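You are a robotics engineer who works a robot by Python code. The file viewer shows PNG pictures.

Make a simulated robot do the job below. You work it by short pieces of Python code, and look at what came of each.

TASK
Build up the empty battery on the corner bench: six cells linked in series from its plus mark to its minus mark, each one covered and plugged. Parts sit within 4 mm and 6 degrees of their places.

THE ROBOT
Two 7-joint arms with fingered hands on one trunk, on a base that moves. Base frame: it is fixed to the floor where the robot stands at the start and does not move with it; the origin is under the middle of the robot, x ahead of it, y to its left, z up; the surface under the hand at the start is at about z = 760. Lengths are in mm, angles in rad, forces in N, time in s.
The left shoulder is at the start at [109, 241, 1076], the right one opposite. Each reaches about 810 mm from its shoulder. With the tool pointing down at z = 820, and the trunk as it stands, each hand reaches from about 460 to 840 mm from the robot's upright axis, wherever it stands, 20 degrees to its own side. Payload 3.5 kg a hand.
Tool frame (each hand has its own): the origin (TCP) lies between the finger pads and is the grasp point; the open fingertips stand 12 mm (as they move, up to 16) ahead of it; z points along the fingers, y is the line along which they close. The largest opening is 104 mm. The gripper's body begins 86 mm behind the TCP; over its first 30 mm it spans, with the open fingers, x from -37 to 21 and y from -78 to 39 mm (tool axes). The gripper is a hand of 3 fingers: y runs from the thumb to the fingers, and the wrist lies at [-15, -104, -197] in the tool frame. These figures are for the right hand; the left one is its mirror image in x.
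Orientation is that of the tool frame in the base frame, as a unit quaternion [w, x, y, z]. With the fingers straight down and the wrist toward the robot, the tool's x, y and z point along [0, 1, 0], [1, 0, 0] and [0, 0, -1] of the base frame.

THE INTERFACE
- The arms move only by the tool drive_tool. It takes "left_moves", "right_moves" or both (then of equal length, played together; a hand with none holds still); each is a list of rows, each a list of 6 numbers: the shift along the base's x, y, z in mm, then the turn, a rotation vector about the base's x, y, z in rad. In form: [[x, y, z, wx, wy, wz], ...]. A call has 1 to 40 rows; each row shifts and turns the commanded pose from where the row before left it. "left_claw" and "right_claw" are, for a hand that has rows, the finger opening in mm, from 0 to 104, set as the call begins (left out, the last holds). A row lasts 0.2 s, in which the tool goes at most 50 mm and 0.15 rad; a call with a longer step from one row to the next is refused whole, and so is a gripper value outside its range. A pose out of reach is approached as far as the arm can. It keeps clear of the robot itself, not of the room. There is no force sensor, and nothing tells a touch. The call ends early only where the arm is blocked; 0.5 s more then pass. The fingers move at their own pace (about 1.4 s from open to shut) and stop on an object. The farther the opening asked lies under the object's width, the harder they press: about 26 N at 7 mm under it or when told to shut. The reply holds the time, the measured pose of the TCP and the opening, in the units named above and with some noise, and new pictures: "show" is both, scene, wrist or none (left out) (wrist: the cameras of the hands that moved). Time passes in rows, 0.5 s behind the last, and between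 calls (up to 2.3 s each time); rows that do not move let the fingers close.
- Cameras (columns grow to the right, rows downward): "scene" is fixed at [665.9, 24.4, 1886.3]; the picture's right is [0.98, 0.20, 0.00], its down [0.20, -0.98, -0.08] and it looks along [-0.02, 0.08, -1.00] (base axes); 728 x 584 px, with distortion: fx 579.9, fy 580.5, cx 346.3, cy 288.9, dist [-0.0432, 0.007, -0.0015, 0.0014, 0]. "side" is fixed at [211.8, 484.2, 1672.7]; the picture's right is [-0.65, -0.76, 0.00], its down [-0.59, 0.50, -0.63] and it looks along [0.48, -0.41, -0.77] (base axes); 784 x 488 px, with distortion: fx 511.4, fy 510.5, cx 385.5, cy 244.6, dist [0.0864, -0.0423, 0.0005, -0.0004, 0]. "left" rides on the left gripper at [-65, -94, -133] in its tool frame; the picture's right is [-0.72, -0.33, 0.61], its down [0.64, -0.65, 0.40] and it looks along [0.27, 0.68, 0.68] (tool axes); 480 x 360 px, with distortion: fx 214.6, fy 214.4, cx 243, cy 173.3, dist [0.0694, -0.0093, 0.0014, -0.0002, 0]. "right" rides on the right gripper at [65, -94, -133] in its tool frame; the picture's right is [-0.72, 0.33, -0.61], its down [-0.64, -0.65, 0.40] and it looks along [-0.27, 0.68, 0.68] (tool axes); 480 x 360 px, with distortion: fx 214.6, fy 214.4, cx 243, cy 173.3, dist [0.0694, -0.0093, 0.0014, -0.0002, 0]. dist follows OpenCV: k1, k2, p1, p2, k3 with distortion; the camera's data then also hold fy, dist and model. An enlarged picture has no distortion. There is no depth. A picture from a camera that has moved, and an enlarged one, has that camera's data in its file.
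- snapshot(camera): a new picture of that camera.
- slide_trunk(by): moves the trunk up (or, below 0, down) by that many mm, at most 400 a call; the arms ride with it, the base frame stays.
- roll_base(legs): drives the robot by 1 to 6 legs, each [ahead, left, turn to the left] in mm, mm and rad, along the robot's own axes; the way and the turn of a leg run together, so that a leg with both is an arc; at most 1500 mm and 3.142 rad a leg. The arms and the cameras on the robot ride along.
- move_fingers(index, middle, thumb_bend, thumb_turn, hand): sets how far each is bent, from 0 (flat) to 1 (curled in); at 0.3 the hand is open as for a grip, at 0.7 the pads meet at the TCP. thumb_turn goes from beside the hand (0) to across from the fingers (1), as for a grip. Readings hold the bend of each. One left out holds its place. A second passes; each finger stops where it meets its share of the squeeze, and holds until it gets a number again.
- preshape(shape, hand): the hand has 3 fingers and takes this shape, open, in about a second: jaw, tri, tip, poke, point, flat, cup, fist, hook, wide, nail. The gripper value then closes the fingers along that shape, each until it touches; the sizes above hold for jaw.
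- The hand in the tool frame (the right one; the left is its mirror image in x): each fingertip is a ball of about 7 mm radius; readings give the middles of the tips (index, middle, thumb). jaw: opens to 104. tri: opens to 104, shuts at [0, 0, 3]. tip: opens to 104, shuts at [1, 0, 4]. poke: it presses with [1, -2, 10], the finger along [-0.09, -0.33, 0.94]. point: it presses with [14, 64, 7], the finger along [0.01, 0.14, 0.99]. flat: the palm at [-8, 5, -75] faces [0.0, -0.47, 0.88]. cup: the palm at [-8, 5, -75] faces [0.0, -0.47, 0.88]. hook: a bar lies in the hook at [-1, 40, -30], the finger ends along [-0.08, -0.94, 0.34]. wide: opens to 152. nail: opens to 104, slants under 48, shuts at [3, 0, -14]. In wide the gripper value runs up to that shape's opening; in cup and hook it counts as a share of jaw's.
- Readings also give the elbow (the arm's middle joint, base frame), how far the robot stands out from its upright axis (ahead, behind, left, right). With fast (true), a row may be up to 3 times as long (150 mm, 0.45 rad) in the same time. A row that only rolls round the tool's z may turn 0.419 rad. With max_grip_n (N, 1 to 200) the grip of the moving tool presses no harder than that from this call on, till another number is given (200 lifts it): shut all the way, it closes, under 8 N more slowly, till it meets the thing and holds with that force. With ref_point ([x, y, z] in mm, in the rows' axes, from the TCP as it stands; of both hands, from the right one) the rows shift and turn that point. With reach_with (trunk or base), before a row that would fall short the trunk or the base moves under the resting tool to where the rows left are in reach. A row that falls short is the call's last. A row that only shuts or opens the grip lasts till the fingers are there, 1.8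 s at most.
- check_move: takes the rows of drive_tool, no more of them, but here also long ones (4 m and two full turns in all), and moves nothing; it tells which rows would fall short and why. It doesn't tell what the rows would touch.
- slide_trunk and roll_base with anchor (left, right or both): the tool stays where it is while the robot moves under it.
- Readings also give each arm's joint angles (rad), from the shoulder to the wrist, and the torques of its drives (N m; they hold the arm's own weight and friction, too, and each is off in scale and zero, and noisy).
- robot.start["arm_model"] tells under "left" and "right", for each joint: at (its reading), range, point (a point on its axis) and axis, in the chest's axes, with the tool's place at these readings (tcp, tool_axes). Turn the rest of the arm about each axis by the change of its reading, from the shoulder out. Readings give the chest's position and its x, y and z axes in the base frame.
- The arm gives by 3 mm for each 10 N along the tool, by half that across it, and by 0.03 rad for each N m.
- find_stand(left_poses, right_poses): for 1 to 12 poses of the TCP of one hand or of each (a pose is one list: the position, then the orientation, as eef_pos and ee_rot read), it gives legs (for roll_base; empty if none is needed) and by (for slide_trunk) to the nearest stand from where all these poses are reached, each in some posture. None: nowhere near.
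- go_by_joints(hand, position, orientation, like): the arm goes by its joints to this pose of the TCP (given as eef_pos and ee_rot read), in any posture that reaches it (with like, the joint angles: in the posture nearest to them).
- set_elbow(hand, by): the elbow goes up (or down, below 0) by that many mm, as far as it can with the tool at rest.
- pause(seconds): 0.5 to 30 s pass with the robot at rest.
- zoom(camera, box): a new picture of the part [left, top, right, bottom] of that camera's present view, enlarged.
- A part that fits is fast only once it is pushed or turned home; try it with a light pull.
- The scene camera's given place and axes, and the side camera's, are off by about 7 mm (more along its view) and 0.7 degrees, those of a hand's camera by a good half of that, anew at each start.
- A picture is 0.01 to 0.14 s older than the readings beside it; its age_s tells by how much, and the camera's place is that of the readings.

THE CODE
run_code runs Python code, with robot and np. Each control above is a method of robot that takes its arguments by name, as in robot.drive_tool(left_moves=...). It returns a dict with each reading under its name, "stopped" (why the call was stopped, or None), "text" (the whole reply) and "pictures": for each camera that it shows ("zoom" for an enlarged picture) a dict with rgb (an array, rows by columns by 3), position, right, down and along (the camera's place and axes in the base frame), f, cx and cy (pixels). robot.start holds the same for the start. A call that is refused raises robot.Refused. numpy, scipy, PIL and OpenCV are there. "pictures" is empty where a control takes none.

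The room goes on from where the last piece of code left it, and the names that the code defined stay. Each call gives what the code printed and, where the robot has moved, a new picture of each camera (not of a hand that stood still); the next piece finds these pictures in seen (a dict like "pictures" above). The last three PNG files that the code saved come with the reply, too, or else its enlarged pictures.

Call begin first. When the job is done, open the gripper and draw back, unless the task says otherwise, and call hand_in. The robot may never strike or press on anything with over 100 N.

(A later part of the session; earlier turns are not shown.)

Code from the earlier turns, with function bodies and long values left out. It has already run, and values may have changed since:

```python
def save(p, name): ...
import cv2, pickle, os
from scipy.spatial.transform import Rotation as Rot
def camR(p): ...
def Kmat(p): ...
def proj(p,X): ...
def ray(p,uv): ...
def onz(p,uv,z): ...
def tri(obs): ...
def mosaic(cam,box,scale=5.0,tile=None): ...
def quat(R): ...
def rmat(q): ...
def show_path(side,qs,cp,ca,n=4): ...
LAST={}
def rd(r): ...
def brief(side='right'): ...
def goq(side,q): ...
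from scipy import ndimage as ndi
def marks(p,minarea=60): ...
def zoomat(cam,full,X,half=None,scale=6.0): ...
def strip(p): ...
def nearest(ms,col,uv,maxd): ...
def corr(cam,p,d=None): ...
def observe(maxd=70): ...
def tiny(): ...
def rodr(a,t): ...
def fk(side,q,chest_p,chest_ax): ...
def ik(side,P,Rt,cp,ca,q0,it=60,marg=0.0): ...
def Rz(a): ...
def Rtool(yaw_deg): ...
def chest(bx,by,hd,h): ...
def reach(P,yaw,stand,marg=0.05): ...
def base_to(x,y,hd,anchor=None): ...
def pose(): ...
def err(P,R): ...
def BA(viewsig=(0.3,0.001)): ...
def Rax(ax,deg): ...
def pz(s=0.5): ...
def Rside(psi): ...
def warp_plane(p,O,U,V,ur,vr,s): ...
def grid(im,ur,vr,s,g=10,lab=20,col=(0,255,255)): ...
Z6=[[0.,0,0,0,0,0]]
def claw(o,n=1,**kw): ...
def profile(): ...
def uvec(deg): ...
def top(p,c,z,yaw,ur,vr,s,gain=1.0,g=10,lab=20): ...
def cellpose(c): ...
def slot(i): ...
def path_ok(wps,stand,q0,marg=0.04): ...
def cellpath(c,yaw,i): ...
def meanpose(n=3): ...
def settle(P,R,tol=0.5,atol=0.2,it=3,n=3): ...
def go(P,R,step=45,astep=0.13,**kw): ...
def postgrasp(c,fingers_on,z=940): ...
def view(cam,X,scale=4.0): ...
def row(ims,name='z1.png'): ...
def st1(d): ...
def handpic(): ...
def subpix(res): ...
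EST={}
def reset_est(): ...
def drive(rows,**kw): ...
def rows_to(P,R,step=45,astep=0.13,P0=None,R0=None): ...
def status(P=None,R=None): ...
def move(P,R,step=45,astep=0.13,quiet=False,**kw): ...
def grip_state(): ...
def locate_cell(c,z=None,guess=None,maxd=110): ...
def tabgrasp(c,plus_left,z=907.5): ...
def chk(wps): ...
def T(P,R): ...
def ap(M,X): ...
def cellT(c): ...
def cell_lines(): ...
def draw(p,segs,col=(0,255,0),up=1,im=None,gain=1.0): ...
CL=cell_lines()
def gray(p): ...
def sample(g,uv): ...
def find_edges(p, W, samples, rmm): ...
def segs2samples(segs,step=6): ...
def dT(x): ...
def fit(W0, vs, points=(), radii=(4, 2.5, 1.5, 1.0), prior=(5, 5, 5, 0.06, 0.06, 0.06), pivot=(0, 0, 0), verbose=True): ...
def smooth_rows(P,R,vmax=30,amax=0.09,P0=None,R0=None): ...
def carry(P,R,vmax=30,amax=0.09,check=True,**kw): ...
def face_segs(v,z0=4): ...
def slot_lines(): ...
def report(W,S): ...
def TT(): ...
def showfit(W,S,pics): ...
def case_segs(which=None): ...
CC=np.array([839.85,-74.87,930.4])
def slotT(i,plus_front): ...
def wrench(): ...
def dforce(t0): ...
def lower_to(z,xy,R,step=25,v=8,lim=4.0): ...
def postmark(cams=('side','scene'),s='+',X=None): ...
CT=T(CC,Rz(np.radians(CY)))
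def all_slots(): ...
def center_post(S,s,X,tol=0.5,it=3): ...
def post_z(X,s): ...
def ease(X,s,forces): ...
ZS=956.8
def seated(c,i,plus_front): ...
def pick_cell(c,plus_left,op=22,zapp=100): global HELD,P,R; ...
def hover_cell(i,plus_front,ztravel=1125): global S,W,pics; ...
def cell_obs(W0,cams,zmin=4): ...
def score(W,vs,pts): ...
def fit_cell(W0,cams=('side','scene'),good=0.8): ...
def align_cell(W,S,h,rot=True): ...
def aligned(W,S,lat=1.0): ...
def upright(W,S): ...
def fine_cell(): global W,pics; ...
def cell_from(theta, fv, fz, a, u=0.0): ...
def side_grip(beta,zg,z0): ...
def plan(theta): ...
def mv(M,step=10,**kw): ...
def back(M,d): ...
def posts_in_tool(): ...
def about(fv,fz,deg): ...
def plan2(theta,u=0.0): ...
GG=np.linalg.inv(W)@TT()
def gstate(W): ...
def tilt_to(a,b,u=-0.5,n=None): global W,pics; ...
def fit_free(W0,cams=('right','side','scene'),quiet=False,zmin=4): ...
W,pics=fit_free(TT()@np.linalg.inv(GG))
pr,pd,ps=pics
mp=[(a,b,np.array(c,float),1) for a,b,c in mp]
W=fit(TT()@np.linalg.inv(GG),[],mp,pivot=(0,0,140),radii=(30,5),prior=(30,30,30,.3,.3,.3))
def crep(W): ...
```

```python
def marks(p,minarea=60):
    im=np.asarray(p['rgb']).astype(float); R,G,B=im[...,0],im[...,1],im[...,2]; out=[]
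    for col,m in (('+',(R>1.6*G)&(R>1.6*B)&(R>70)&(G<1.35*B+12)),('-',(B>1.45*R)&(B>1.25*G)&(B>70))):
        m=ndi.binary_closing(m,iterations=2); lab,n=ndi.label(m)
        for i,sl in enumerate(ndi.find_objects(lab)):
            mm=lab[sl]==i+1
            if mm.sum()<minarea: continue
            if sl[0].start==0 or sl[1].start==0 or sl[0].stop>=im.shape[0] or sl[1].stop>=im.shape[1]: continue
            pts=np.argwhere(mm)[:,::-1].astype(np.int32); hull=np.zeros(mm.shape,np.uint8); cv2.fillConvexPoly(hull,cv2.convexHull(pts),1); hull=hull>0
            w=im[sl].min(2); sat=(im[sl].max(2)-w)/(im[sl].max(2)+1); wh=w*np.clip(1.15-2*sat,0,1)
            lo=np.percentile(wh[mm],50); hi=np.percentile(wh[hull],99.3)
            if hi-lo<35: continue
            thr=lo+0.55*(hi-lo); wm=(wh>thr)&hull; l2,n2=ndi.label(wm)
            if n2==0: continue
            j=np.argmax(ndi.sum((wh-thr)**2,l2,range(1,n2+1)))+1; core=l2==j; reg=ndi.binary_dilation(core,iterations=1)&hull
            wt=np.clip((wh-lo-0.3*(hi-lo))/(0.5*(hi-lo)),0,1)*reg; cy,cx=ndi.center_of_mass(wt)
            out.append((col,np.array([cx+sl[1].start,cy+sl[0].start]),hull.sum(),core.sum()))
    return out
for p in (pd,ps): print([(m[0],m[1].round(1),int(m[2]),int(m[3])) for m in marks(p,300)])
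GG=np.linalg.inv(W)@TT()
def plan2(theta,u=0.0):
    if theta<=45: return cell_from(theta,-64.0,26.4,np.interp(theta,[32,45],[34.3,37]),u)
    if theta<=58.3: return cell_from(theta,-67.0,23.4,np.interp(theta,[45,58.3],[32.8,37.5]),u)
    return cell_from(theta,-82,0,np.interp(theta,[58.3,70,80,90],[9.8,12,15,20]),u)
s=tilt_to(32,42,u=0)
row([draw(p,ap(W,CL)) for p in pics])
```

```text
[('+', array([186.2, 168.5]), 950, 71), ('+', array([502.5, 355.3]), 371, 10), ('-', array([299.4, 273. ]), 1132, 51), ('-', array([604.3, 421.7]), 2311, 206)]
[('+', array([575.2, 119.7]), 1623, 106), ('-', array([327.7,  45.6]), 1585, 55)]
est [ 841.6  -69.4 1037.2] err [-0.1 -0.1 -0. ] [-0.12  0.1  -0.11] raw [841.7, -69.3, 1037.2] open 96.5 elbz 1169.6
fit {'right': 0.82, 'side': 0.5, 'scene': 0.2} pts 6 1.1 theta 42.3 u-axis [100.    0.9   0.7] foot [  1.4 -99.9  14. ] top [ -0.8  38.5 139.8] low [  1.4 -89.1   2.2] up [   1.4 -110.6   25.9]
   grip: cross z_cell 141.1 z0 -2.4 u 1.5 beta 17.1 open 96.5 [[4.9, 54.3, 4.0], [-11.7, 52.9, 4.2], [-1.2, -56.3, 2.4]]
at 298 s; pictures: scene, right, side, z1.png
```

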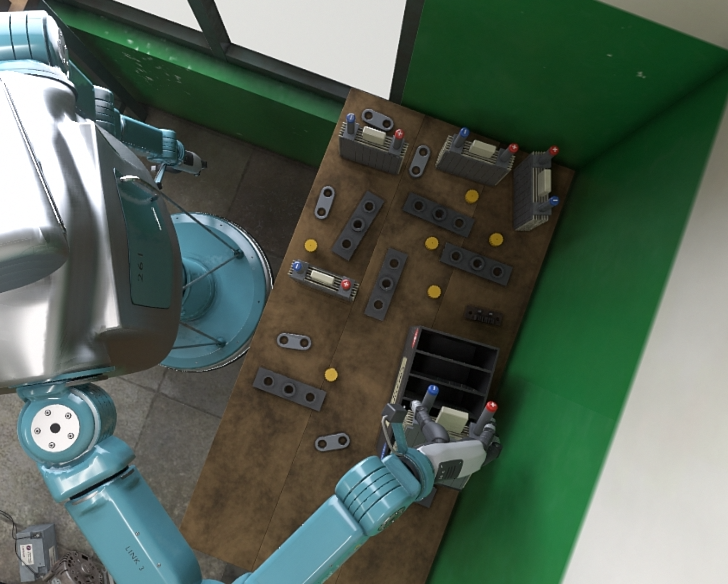

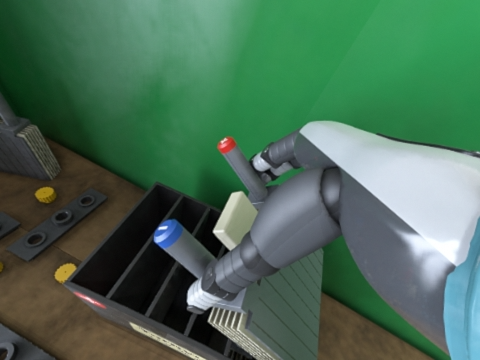

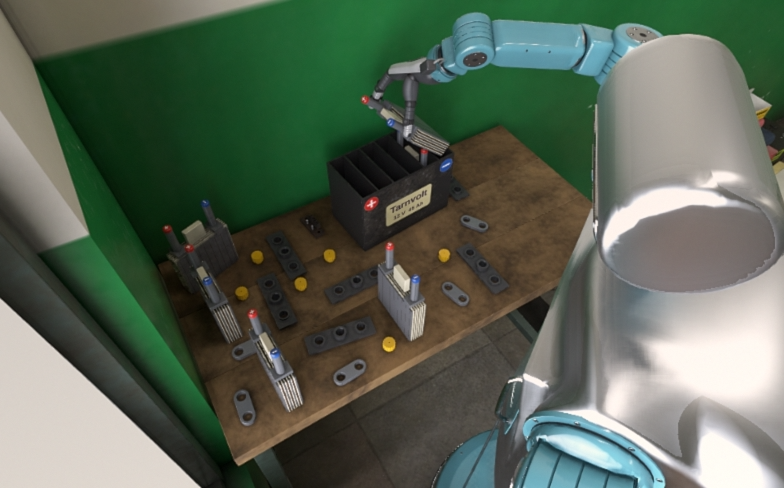

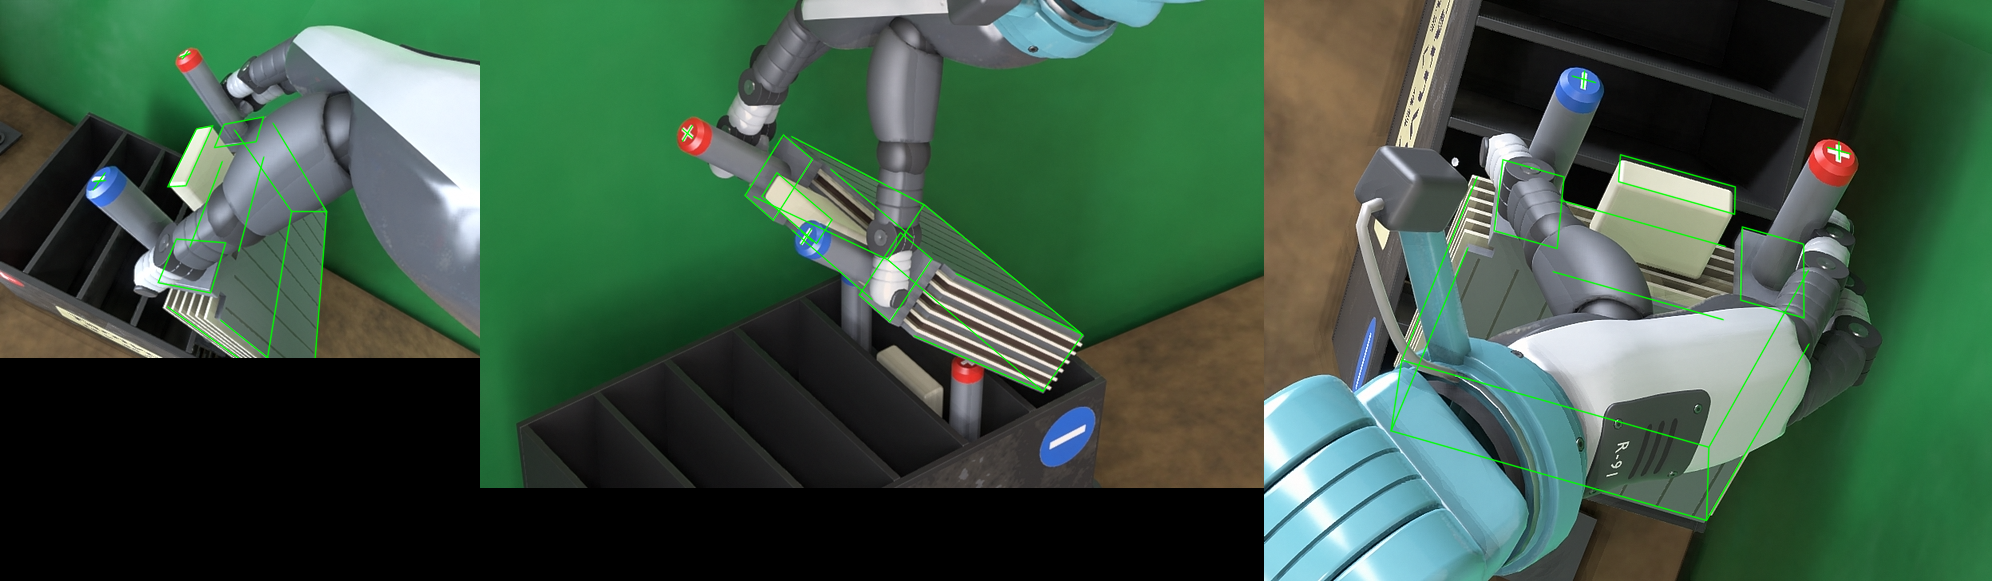

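```python
d=CT[:3,:3]@np.array([-0.7,0,0]); drive([[float(x) for x in np.r_[d,0,0,0]]])
t0=wrench()[0]
s=tilt_to(42,50,u=-0.7); print(dforce(t0).round(1))
D=np.linalg.inv(CT)@W
if s<0 and ap(D,[0,16,0])[2]<-1.5 and abs(D[0,3])<2.8:
    t0=wrench()[0]; s=tilt_to(50,58.3,u=-0.7); print(dforce(t0).round(1))
row([draw(p,ap(W,CL)) for p in pics])
```

```text
est [ 840.   -83.9 1043.6] err [-0.5  0.7  0.9] [ 0.05  0.14 -0.01] raw [840.5, -84.6, 1042.7] open 96.4 elbz 1168.3
fit {'right': 0.85, 'side': 0.5, 'scene': 0.04} pts 6 1.6 theta 50.3 u-axis [100.   -1.5   0.1] foot [  -2.1 -100.     6.4] top [ -0.5  19.5 150.3] low [ -1.9 -87.6  -3.8] up [  -2.3 -112.3   16.6]
   grip: cross z_cell 140.9 z0 -1.9 u 1.8 beta 17.3 open 96.4 [[5.4, 54.7, 4.0], [-11.7, 54.3, 3.8], [-0.7, -57.0, 1.6]]
[-1.6 -0.8  1.1]
est [ 838.3  -98.6 1048.9] err [-0.2  0.3  0.6] [-0.01  0.07  0.15] raw [838.5, -98.8, 1048.3] open 96.4 elbz 1173.0
fit {'right': 0.87, 'side': 0.5, 'scene': 0.58} pts 6 7.4 theta 57.9 u-axis [100.   -1.    0.5] foot [  -0.9 -101.8   -0.4] top [ -0.6  -2.5 158.1] low [ -0.7 -88.3  -8.9] up [  -1.  -115.4    8.1]
   grip: cross z_cell 143.1 z0 -3.2 u 1.3 beta 16.6 open 96.4 [[4.6, 55.3, 3.9], [-11.7, 54.3, 3.8], [-1.9, -57.1, 1.7]]
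[-0.9 -1.4  1. ]
at 301 s; pictures: scene, right, side, z1.png
```

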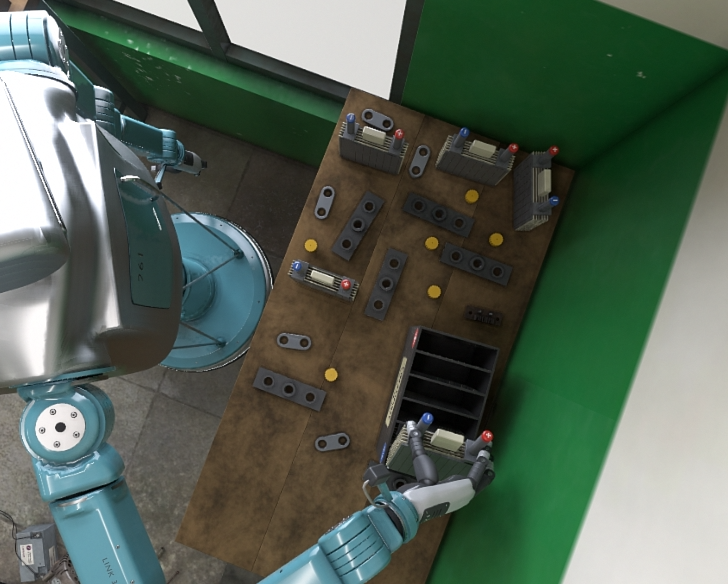

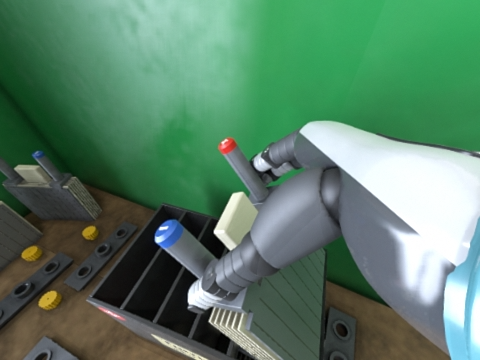

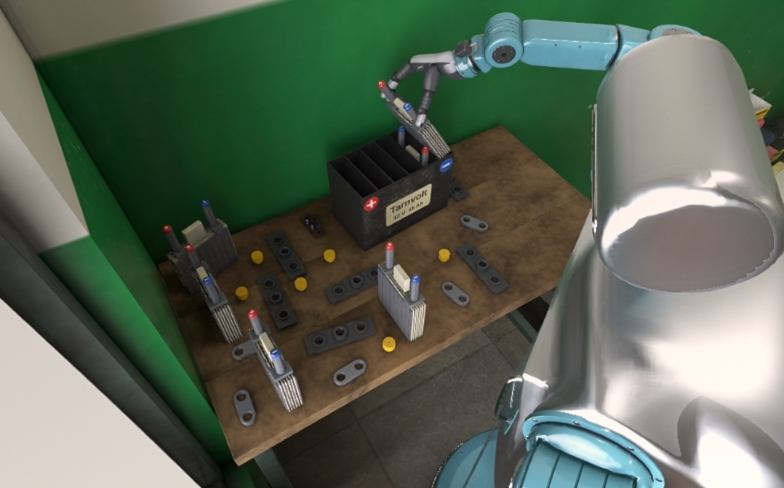

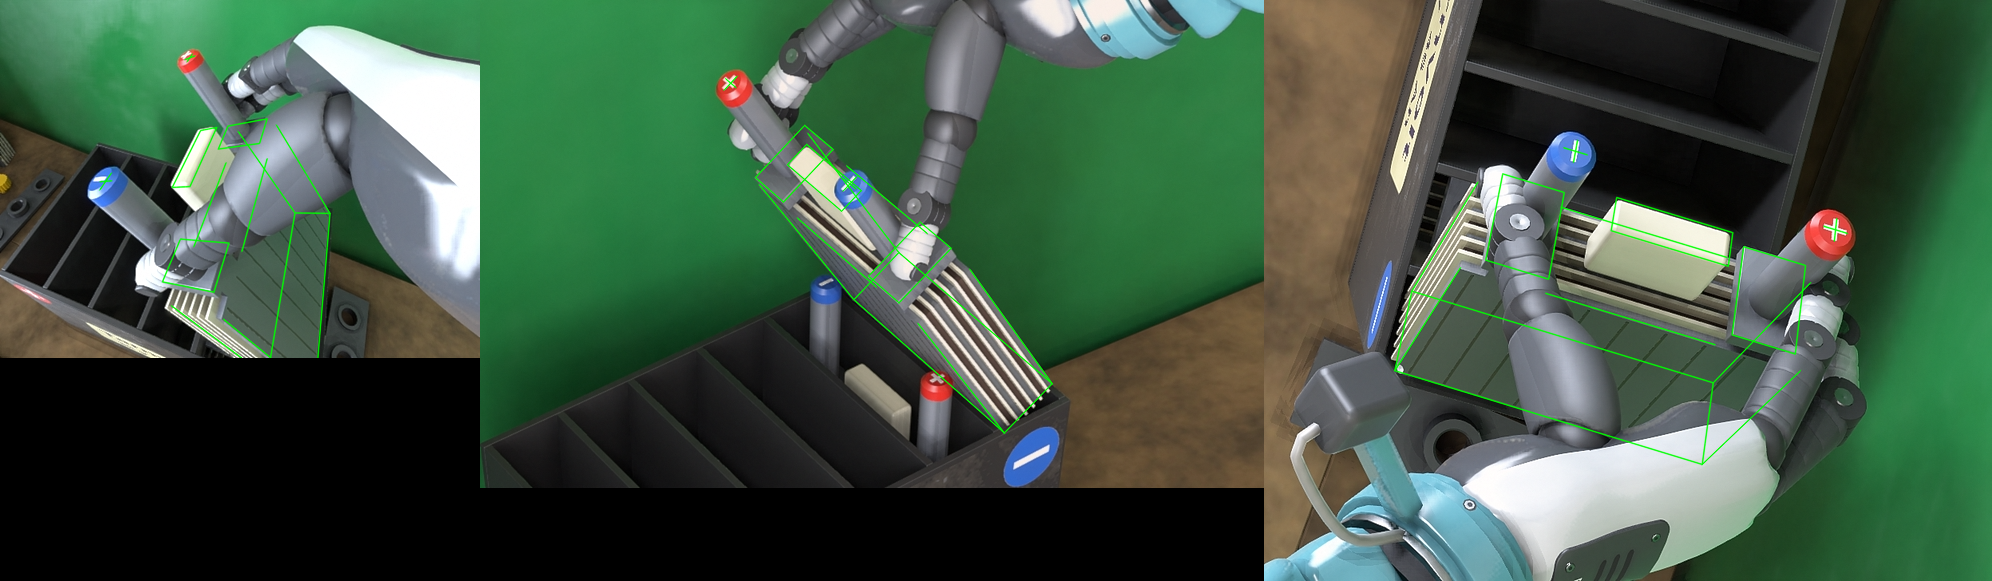

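```python
for a,b in ((58.3,70),(70,80),(80,90)):
    t0=wrench()[0]; s=tilt_to(a,b,u=-0.3); print(dforce(t0).round(1),LAST['right_joint angles'])
    if s>1.5: break
row([draw(p,ap(W,CL)) for p in pics])
```

```text
est [ 835.7 -124.2 1057.6] err [ 0.4 -0.6 -0.7] [-0.09  0.07  0.2 ] raw [835.5, -123.9, 1058.0] open 94.9 elbz 1178.9
fit {'right': 0.87, 'side': 0.76} pts 6 7.5 theta 69.4 u-axis [100.   -1.4   0.4] foot [   0.3 -101.7   -5.9] top [  0.5 -36.  169.2] low [  0.5 -86.7 -11.5] up [   0.  -116.6   -0.3]
   grip: cross z_cell 143.5 z0 -2.2 u -0.1 beta 16.3 open 94.9 [[4.0, 53.8, 2.6], [-13.4, 54.0, 3.6], [-2.2, -56.4, 2.2]]
[-2.1 -2.8  2.5] [1.4, 1.58, -1.299, 1.871, 1.717, -0.464, 0.972]
est [ 834.1 -146.2 1058.4] err [-0.1 -1.4 -0.8] [ 0.21  0.17 -0.1 ] raw [834.2, -145.3, 1058.9] open 94.8 elbz 1181.9
fit {'right': 0.0, 'side': 0.86} pts 6 2.9 theta 78.5 u-axis [100.    0.1   2.9] foot [   6.7 -104.   -11.8] top [  1.4 -66.9 171.4] low [  6.8 -88.3 -15. ] up [   6.6 -119.7   -8.6]
   grip: cross z_cell 144.6 z0 -4.2 u -1.9 beta 15.7 open 94.8 [[4.0, 53.8, 2.6], [-13.4, 54.0, 3.6], [-2.2, -56.9, 3.0]]
[-0.7 -1.5 -1.8] [1.395, 1.637, -1.405, 1.799, 2.389, -0.335, 0.368]
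est [ 831.9 -170.6 1050.8] err [0.1 0.9 1.3] [ 0.08 -0.06  0.26] raw [831.8, -171.2, 1050.0] open 95.8 elbz 1151.0
fit {'right': 0.67, 'side': 0.71} pts 6 0.9 theta 89.8 u-axis [100.   -1.8   0.8] foot [  1.9 -99.5 -23. ] top [  0.4 -98.7 164. ] low [  2.2 -83.5 -23.1] up [   1.6 -115.5  -23. ]
   grip: cross z_cell 144.3 z0 -2.9 u -0.1 beta 16.8 open 95.8 [[4.0, 53.8, 2.6], [-12.6, 53.7, 5.5], [-2.7, -55.4, 3.0]]
[29.5 30.5 -9.3] [2.347, 1.709, -2.393, 1.716, 2.847, -0.401, -0.079]
at 306 s; pictures: scene, right, side, z1.png
```

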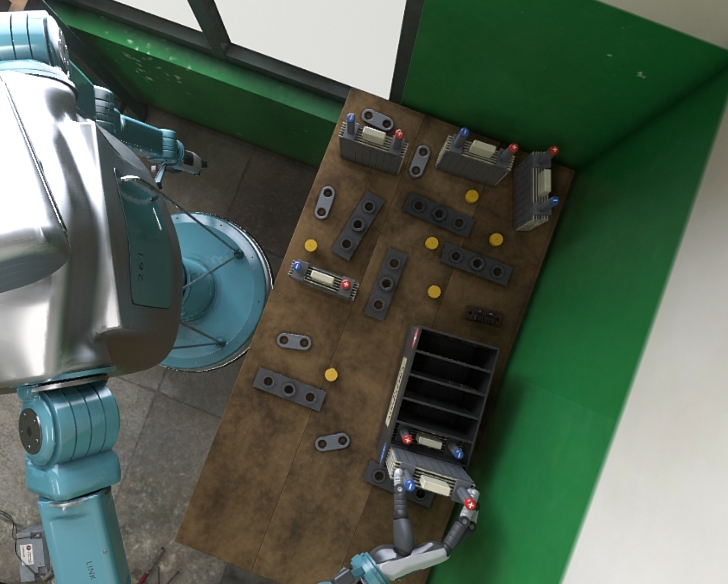

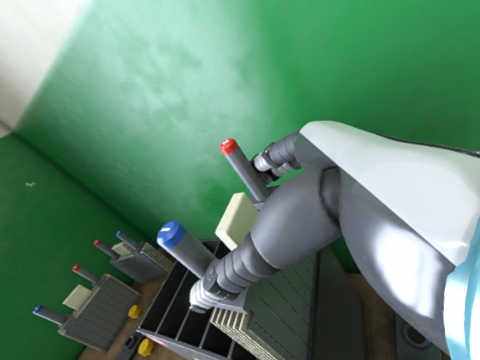

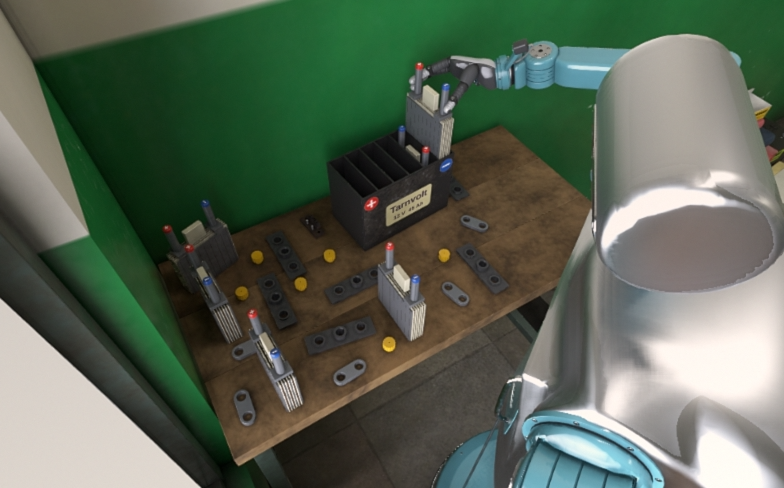

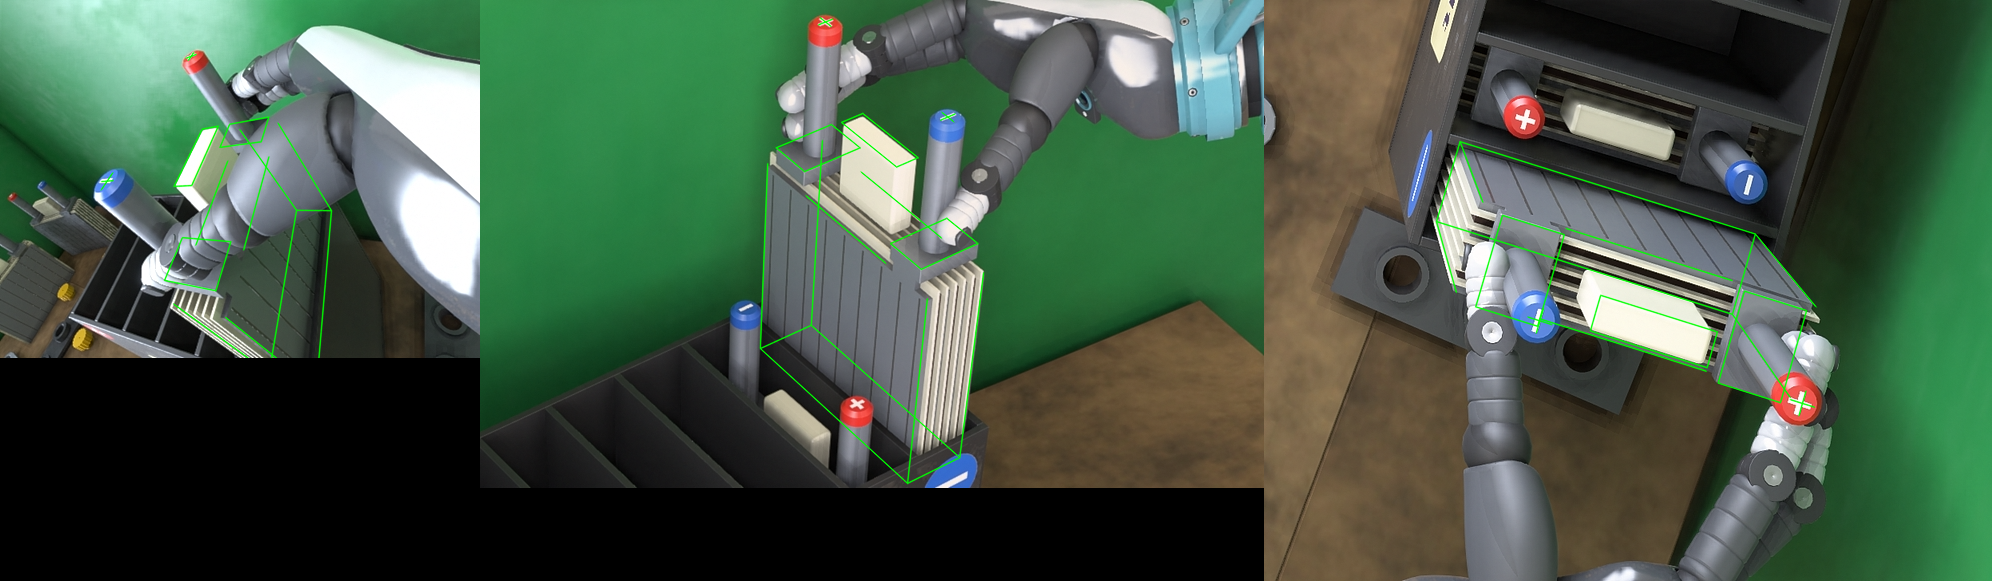

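```python
S=slotT(6,False); GG=np.linalg.inv(W)@TT()
def tgt(h): return S@T([0,0,h],np.eye(3))@GG
for h in (-50,-80,-110,-130):
    M=tgt(h); print(h,robot.check_move(right_moves=rows_to(M[:3,3],M[:3,:3],8))['text'].split('\n')[0])
print(LAST['right_joint angles'],LAST['right_elbow'],LAST['right_joint torques'])
# family of postures at the present and the final pose
for h in (-23,-130):
    M=tgt(h); print(h)
    for seed in ([2.3,1.7,-2.4,1.7,2.8,-0.4,0],[0.3,1.4,-0.3,1.7,2.8,-0.4,0],[0,1.0,0,1.6,2.7,-0.5,-0.3],[0,0.7,0.2,1.6,2.5,-0.6,-0.3]):
        q,ok=ik('right',M[:3,3],M[:3,:3],LAST['chest position'],LAST['chest axes'],seed,it=100,marg=0.03); print('  ',ok,q.round(2),fk('right',q,LAST['chest position'],LAST['chest axes'])[2][3].round())
```

```text
-50 right hand would fall short: row 3, 4 (row 3: joint 3, 5 at its end (1 is at the shoulder); short by 7.0 mm and 0.0 rad; another posture of the arm reaches the last pose; with reach_with the robot looks for a place from which the rows are in reach)
-80 right hand would fall short: row 3, 4, 5, 6, 7, 8 (row 3: joint 3, 5 at its end (1 is at the shoulder); short by 7.0 mm and 0.0 rad; another posture of the arm reaches the last pose; with reach_with the robot looks for a place from which the rows are in reach)
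-110 right hand would fall short: row 3, 4, 5, 6, 7, 8, 9, 10, 11 (row 3: joint 3, 5 at its end (1 is at the shoulder); short by 9.0 mm and 0.0 rad; another posture of the arm reaches the last pose; with reach_with the robot looks for a place from which the rows are in reach)
-130 right hand would fall short: row 3, 4, 5, 6, 7, 8, 9, 10, 11, 12, 13, 14 (row 3: joint 3, 5 at its end (1 is at the shoulder); short by 9.0 mm and 0.0 rad; another posture of the arm reaches the last pose; with reach_with the robot looks for a place from which the rows are in reach)
[2.347, 1.709, -2.393, 1.716, 2.847, -0.401, -0.079] [446.2, -435.4, 1151.0] [8.49, -7.02, 10.48, 0.85, 1.74, 0.54, 0.34]
-23
   True [ 2.4   1.71 -2.44  1.7   2.83 -0.44 -0.07] [ 450. -435. 1147.]
   True [-0.54  1.39  0.56  1.7   2.67 -0.46  0.06] [ 447. -434. 1132.]
   True [-0.58  1.4   0.58  1.7   2.7  -0.45  0.03] [ 448. -435. 1136.]
   True [-0.37  1.32  0.47  1.7   2.48 -0.5   0.2 ] [ 444. -431. 1113.]
-130
   False [ 2.34  1.77 -2.54  1.76  2.83 -0.34 -0.19] [ 433. -439. 1135.]
   True [-0.07  1.24 -0.05  1.52  2.83 -0.49 -0.32] [ 454. -416. 1075.]
   True [-0.08  1.19  0.01  1.52  2.69 -0.51 -0.22] [ 450. -413. 1063.]
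   True [-0.06  1.09  0.1   1.52  2.45 -0.57 -0.05] [ 443. -404. 1040.]
at 306 s; pictures: scene, side
```

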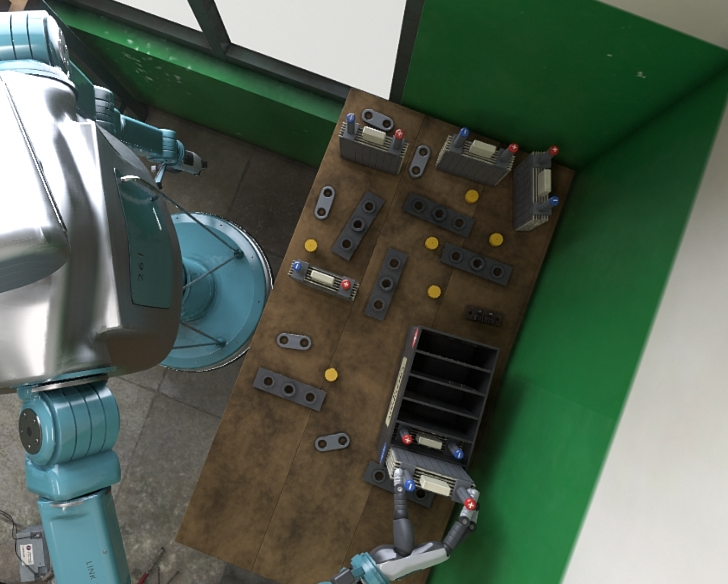

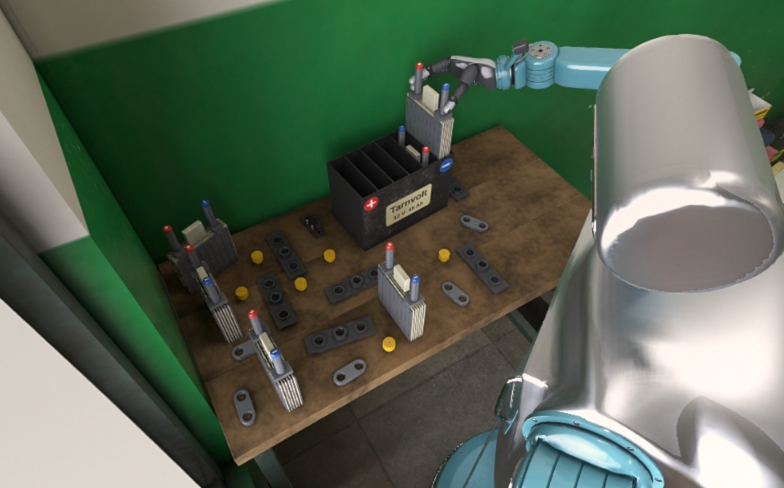

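```python
def chest_now(dh):
    bx,by,hd=LAST['robot x, y, heading']; h=LAST['chest position'][2]-1081+dh
    x=np.interp(h,[-100,0,100,200,300,400],[145,89.5,52.5,28.5,11,3]); pit=np.interp(h,[-100,0,100,200,300,400],[.40,.252,.149,.076,.030,.01])
    R=Rz(hd)@rodr(np.array([0,1.,0]),pit); return Rz(hd)@np.array([x,0,0])+[bx,by,1081+h],R.T
print(chest_now(0),LAST['chest position'],LAST['chest axes'])
for ratio in (1.0,1.3):
    q=np.array(LAST['right_joint angles'])
    for dz in (0,-20,-40,-60,-80,-108):
        M=tgt(-23+dz); cp_,ca_=chest_now(dz*ratio); q,ok=ik('right',M[:3,3],M[:3,:3],cp_,ca_,q,it=100,marg=0.02); print(ratio,dz,ok,q.round(2),fk('right',q,cp_,ca_)[2][3].round())
```

```text
(array([ 245.66,   65.46, 1182.7 ]), array([[ 0.93,  0.34, -0.15],
       [-0.35,  0.94,  0.  ],
       [ 0.14,  0.05,  0.99]])) [247.5, 67.2, 1182.7] [[0.927, 0.3444, -0.1483], [-0.3481, 0.9375, 0.0008], [0.1393, 0.0508, 0.9889]]
1.0 0 True [ 2.44  1.7  -2.48  1.69  2.84 -0.43 -0.07] [ 451. -436. 1148.]
1.0 -20 True [ 2.42  1.73 -2.43  1.72  2.79 -0.44 -0.03] [ 450. -436. 1124.]
1.0 -40 True [ 2.4   1.76 -2.38  1.74  2.75 -0.45 -0.  ] [ 449. -436. 1100.]
1.0 -60 True [ 2.39  1.79 -2.33  1.76  2.71 -0.45  0.02] [ 448. -435. 1077.]
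1.0 -80 True [ 2.38  1.81 -2.29  1.78  2.68 -0.46  0.04] [ 448. -434. 1055.]
1.0 -108 True [ 2.36  1.85 -2.23  1.82  2.65 -0.47  0.07] [ 447. -432. 1023.]
1.3 0 True [ 2.44  1.7  -2.48  1.69  2.84 -0.43 -0.07] [ 451. -436. 1148.]
1.3 -20 True [ 2.4   1.74 -2.38  1.73  2.74 -0.45  0.02] [ 449. -436. 1118.]
1.3 -40 True [ 2.37  1.78 -2.29  1.76  2.67 -0.46  0.09] [ 447. -436. 1088.]
1.3 -60 True [ 2.34  1.81 -2.21  1.8   2.61 -0.47  0.15] [ 446. -435. 1060.]
1.3 -80 True [ 2.32  1.84 -2.13  1.83  2.56 -0.49  0.2 ] [ 445. -434. 1033.]
1.3 -108 True [ 2.3   1.91 -2.03  1.89  2.51 -0.52  0.26] [ 444. -430.  994.]
at 306 s; pictures: none, as the robot has not moved
```

```python
def both_marks(W):
    o={}
    for s,u in(('+',43),('-',-43)):
        X,e=postmark(s=s,X=ap(W,[u,0,187])); o[s]=ap(np.linalg.inv(S),X)
    c=(o['+']+o['-'])/2; d=o['+']-o['-']; print('  top',c.round(1),'yaw %.2f pitch %.2f'%(np.degrees(d[1]/86),np.degrees(d[2]/86))); return c,d
def trunk_step(by):
    r=rd(robot.slide_trunk(by=by)); reset_est(); print('trunk',LAST['chest position'],LAST['right_eef_pos'],LAST['right_joint angles'],LAST['right_opening']); return r
def trim():
    global W
    c,d=both_marks(TT()@np.linalg.inv(GG))
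    w=S[:3,:3]@np.array([0,d[2]/86,-d[1]/86])*0.8; sh=-S[:3,:3]@np.r_[c[:2],0]*0.9
    drive([[float(x) for x in np.r_[sh/2,w/2]]]*2); return c
trunk_step(-15); c=trim()
for i in range(3):
    r=trunk_step(-25); c=trim()
    if r['stopped']: break
W,pics=fit_free(TT()@np.linalg.inv(GG),zmin=100); gstate(W)
row([draw(p,ap(W,CL)) for p in pics])
```

```text
trunk [251.2, 69.2, 1167.2] [831.2, -170.3, 1036.9] [2.272, 1.716, -2.306, 1.731, 2.857, -0.4, -0.087] 95.8
  top [ -0.1   1.9 152.6] yaw -1.19 pitch 0.11
trunk [258.7, 71.1, 1142.7] [832.0, -171.8, 1012.5] [2.25, 1.735, -2.26, 1.73, 2.861, -0.442, -0.099] 95.8
  top [  0.2   0.2 127. ] yaw -0.20 pitch -0.26
trunk [267.7, 74.5, 1117.8] [831.8, -171.9, 986.8] [2.175, 1.761, -2.155, 1.759, 2.843, -0.443, -0.086] 95.7
  top [ -0.    0.5 102.2] yaw -0.25 pitch -0.18
trunk [277.4, 78.3, 1093.1] [832.8, -172.4, 961.8] [2.161, 1.789, -2.119, 1.782, 2.861, -0.449, -0.113] 98.6
  top [ 0.1  0.7 76.6] yaw 0.14 pitch 0.59
fit {'right': 0.0, 'side': 0.14} pts 6 0.7 theta 89.3 u-axis [100.    0.2  -0.2] foot [   0.2 -101.9 -109.8] top [  0.6 -99.7  77.2] low [   0.2  -85.9 -110. ] up [   0.2 -117.9 -109.6]
   grip: cross z_cell 142.1 z0 -2.3 u 0.9 beta 16.2 open 98.6 [[3.7, 56.0, 2.6], [-12.1, 54.2, 5.1], [-1.9, -56.0, 2.9]]
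at 313 s; pictures: scene, right, left, side, z1.png
```

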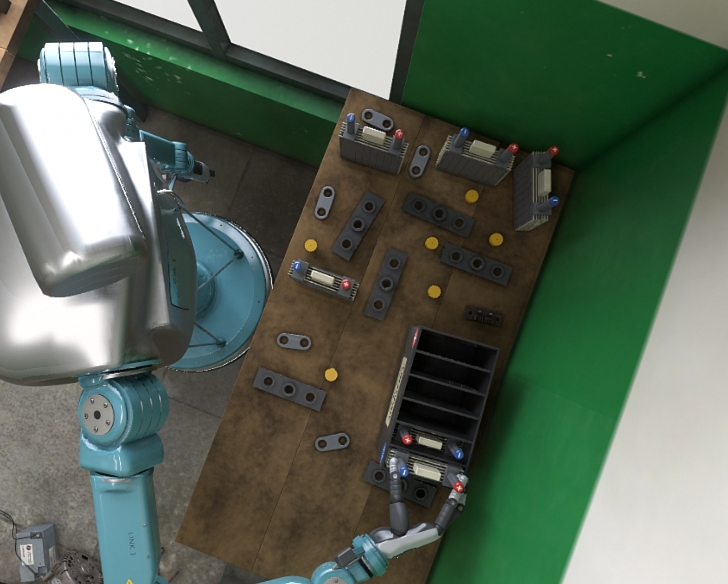

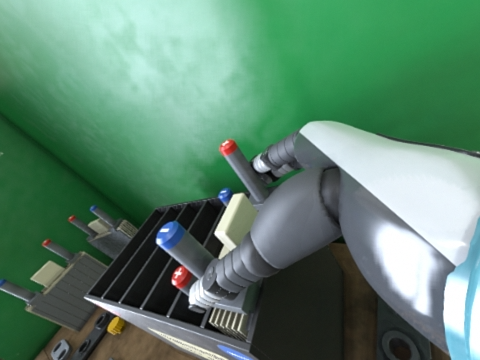

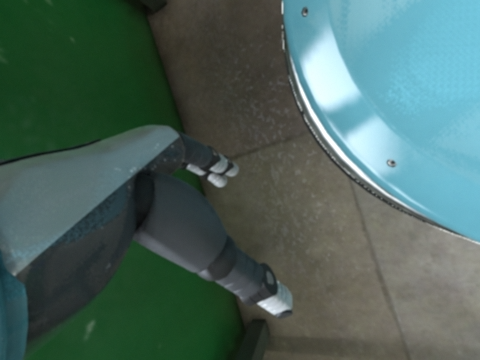

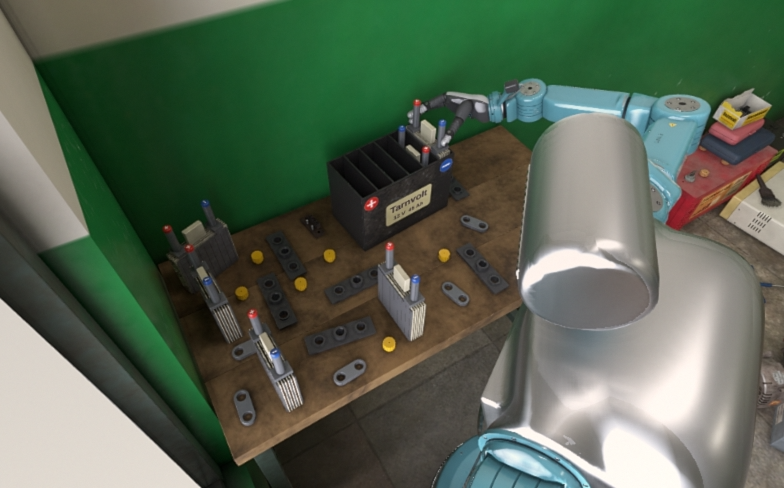

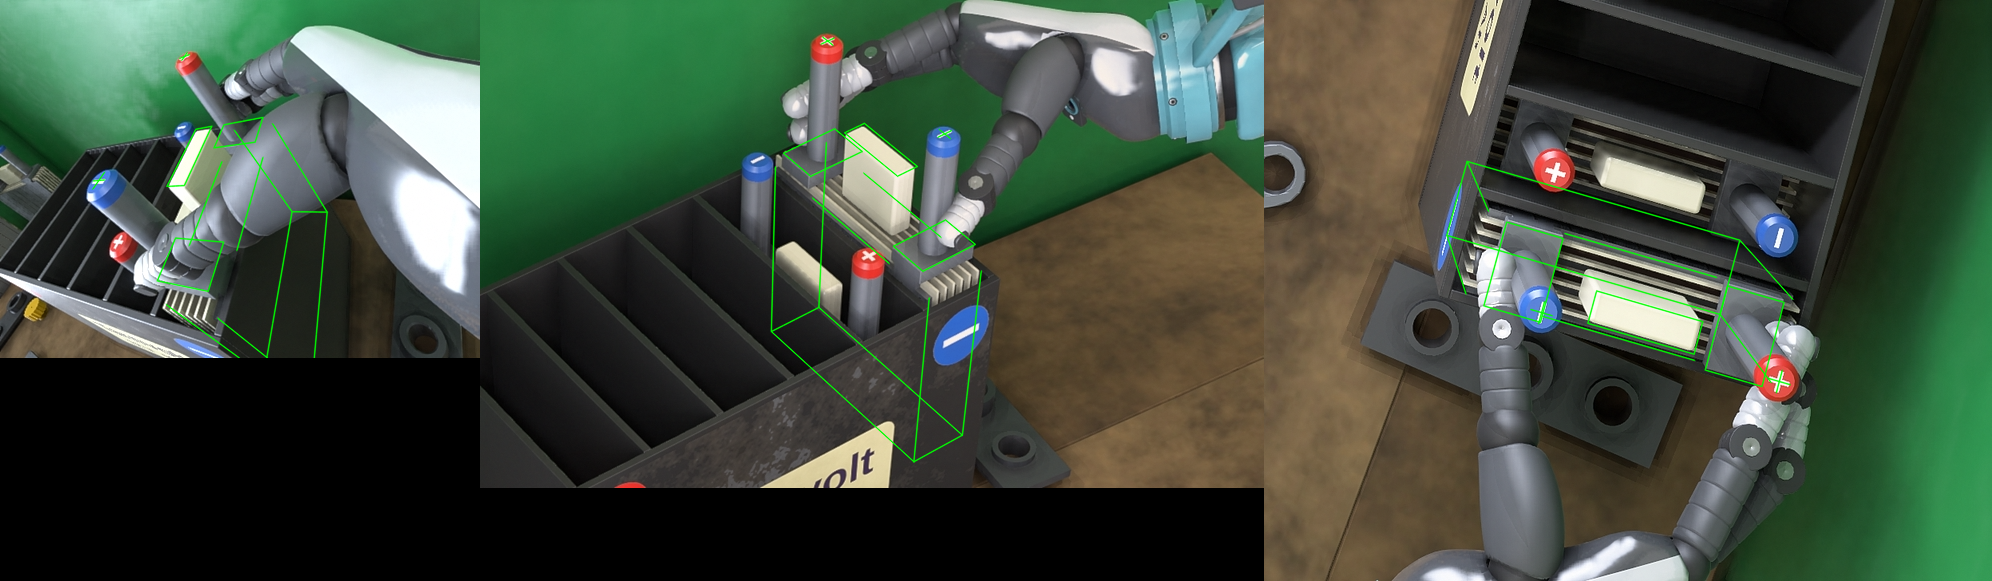

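```python
trunk_step(-8); c=trim(); c=trim()
X=ap(S,[43,0,c[2]])
def ease(X,s,forces,cl=0,drop=10):
    z0=post_z(X,s); z=z0
    for f in forces:
        drive(Z6,right_claw=cl,max_grip_n=float(f)); z=post_z(np.r_[X[:2],z],s) or post_z(np.r_[X[:2],ZS],s); print('%.1f:%s'%(f,None if z is None else round(z,1)),end=' ')
        if z is None or z<ZS+2.5: print(); return True
    return False
ease(X,'+',[22,20,18,17]+list(np.arange(16,3,-0.4)),cl=80)
grip_state()
row([view('side',slot(6),6),view('scene',slot(6),6)])
```

```text
trunk [277.3, 79.3, 1086.0] [832.2, -173.2, 955.4] [2.119, 1.794, -2.073, 1.789, 2.869, -0.452, -0.113] 98.7
  top [ 0.2  0.1 68.6] yaw 0.16 pitch 0.05
  top [ 0.4  0.3 68.9] yaw -0.32 pitch -0.62
22.0:998.2 20.0:998.0 18.0:997.9 17.0:997.9 16.0:998.0 15.6:998.0 15.2:998.4 14.8:998.4 14.4:998.4 14.0:998.2 13.6:998.0 13.2:998.0 12.8:997.8 12.4:996.2 12.0:995.9 11.6:994.9 11.2:952.8 
open 95.4 [0.34, 0.36, 0.32, 0.98] [[3.9, 52.2, 4.0], [-12.2, 51.4, 5.4], [-2.7, -56.1, 2.7]] tq [4.89, -6.95, 8.11, 5.51, 1.51, -0.48, 0.37]
at 324 s; pictures: scene, right, left, side, z1.png
```

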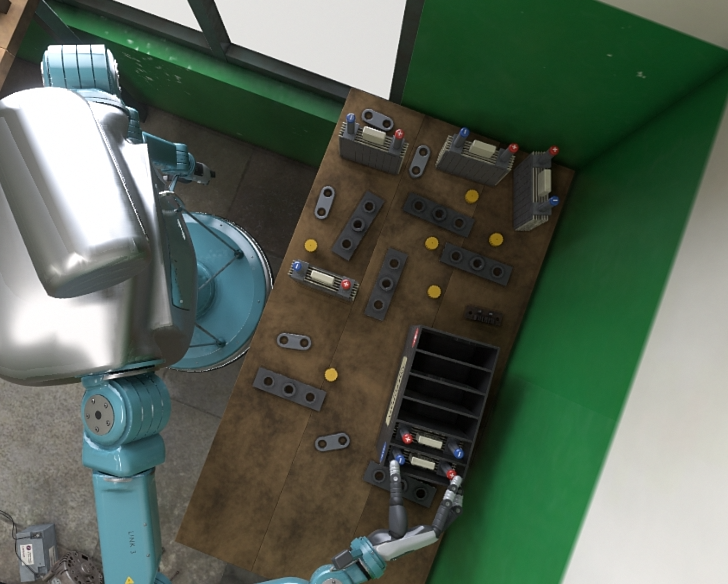

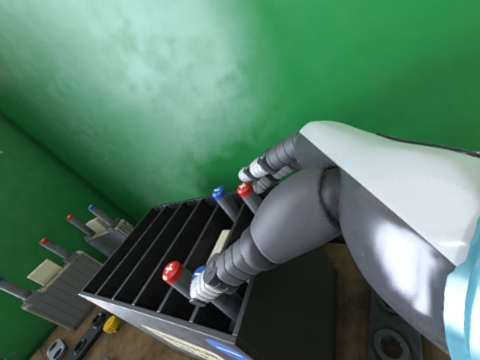

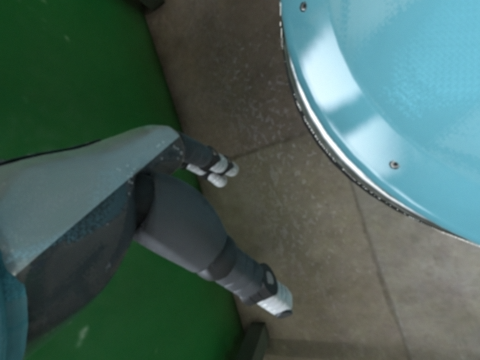

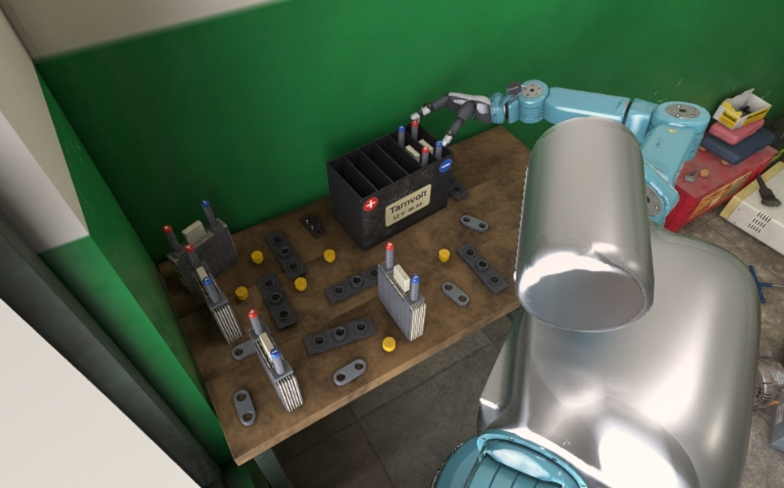

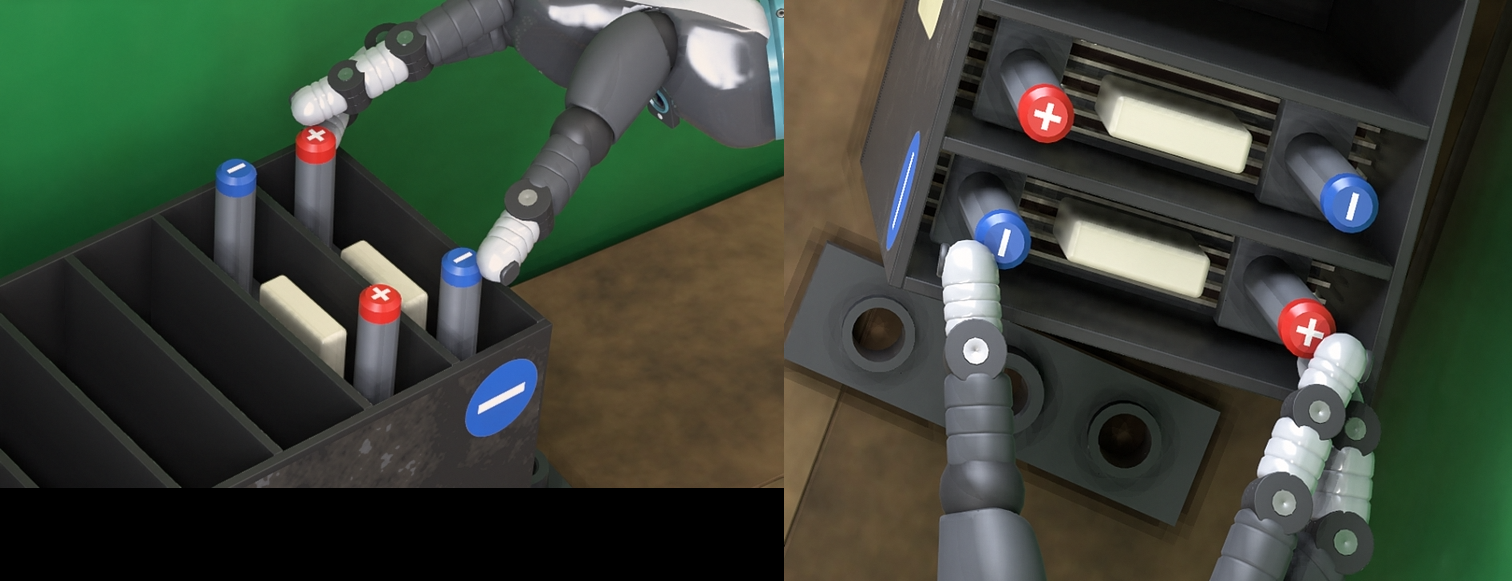

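```python
drive(Z6*2,right_claw=112,max_grip_n=200); pz()
trunk_step(40); trunk_step(56)
rows=rows_to(EST['P']+[-40,0,70],EST['R']@Rax([0,1,0],0))
Mq=T([790,-150,1130],Rtool(10)); chk([(EST['P']+[0,0,50],EST['R']),(Mq[:3,3],Mq[:3,:3])])
carry(EST['P']+[0,0,50],EST['R']); carry(Mq[:3,3],Mq[:3,:3],amax=0.12); print(LAST['right_joint angles'],LAST['right_elbow'])
rd(robot.preshape(shape='jaw',hand='right'))
carry([660,-120,1100],Rtool(60),vmax=45,amax=0.12,right_claw=24); print(LAST['right_joint angles'],LAST['right_elbow'])
vs,vd=seated('F',5,True); vs,vd=seated('E',6,False)
def fit_case():
    a=view('scene',CC,3.0); b=view('side',CC,3.8); sg=[s for s in case_segs()]
    Wc=fit(CT,[(a,segs2samples(sg)),(b,segs2samples(sg))],radii=(1.5,0.8),verbose=False); D=np.linalg.inv(CT)@Wc; print('case moved',D[:3,3].round(2),np.degrees(Rot.from_matrix(D[:3,:3]).as_rotvec()).round(2)); return Wc
fit_case(); row([vs,vd])
```

```text
trunk [263.6, 74.6, 1125.4] [832.0, -172.0, 996.1] [2.192, 1.752, -2.178, 1.744, 2.859, -0.454, -0.105] 111.1
trunk [246.2, 68.3, 1180.0] [831.1, -172.8, 1050.7] [2.368, 1.703, -2.407, 1.684, 2.873, -0.452, -0.112] 111.1
4 every row is in reach
est [ 831.8 -174.1 1100.2] err [-0.7  1.3  0.5] [0. 0. 0.] raw [832.2, -174.9, 1099.9] open 111.2 elbz 1151.5
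est [ 790.3 -149.9 1131. ] err [-0.3 -0.1 -1. ] [-0.   -0.    0.01] raw [790.4, -149.8, 1131.5] open 111.2 elbz 1230.2
[2.335, 1.325, -1.756, 1.944, 1.401, -1.445, 0.787] [525.8, -388.9, 1230.2]
est [ 658.4 -119.9 1099.7] err [ 1.6 -0.1  0.3] [ 0.08 -0.02 -0.06] raw [657.7, -119.9, 1099.6] open 22.9 elbz 1187.4
[2.283, 1.593, -1.653, 2.243, 1.862, -1.306, 0.014] [471.6, -426.2, 1187.4]
F slot 5 ['+ [-43.18   1.8 ] z 956.7', '- [42.78  1.48] z 956.8']
E slot 6 ['+ [40.12  1.34] z 957.1', '- [-45.76   1.44] z 957.0']
case moved [-0.58 -1.13  0.14] [ 0.03  0.15 -0.05]
at 339 s; pictures: scene, right, left, side, z1.png
```

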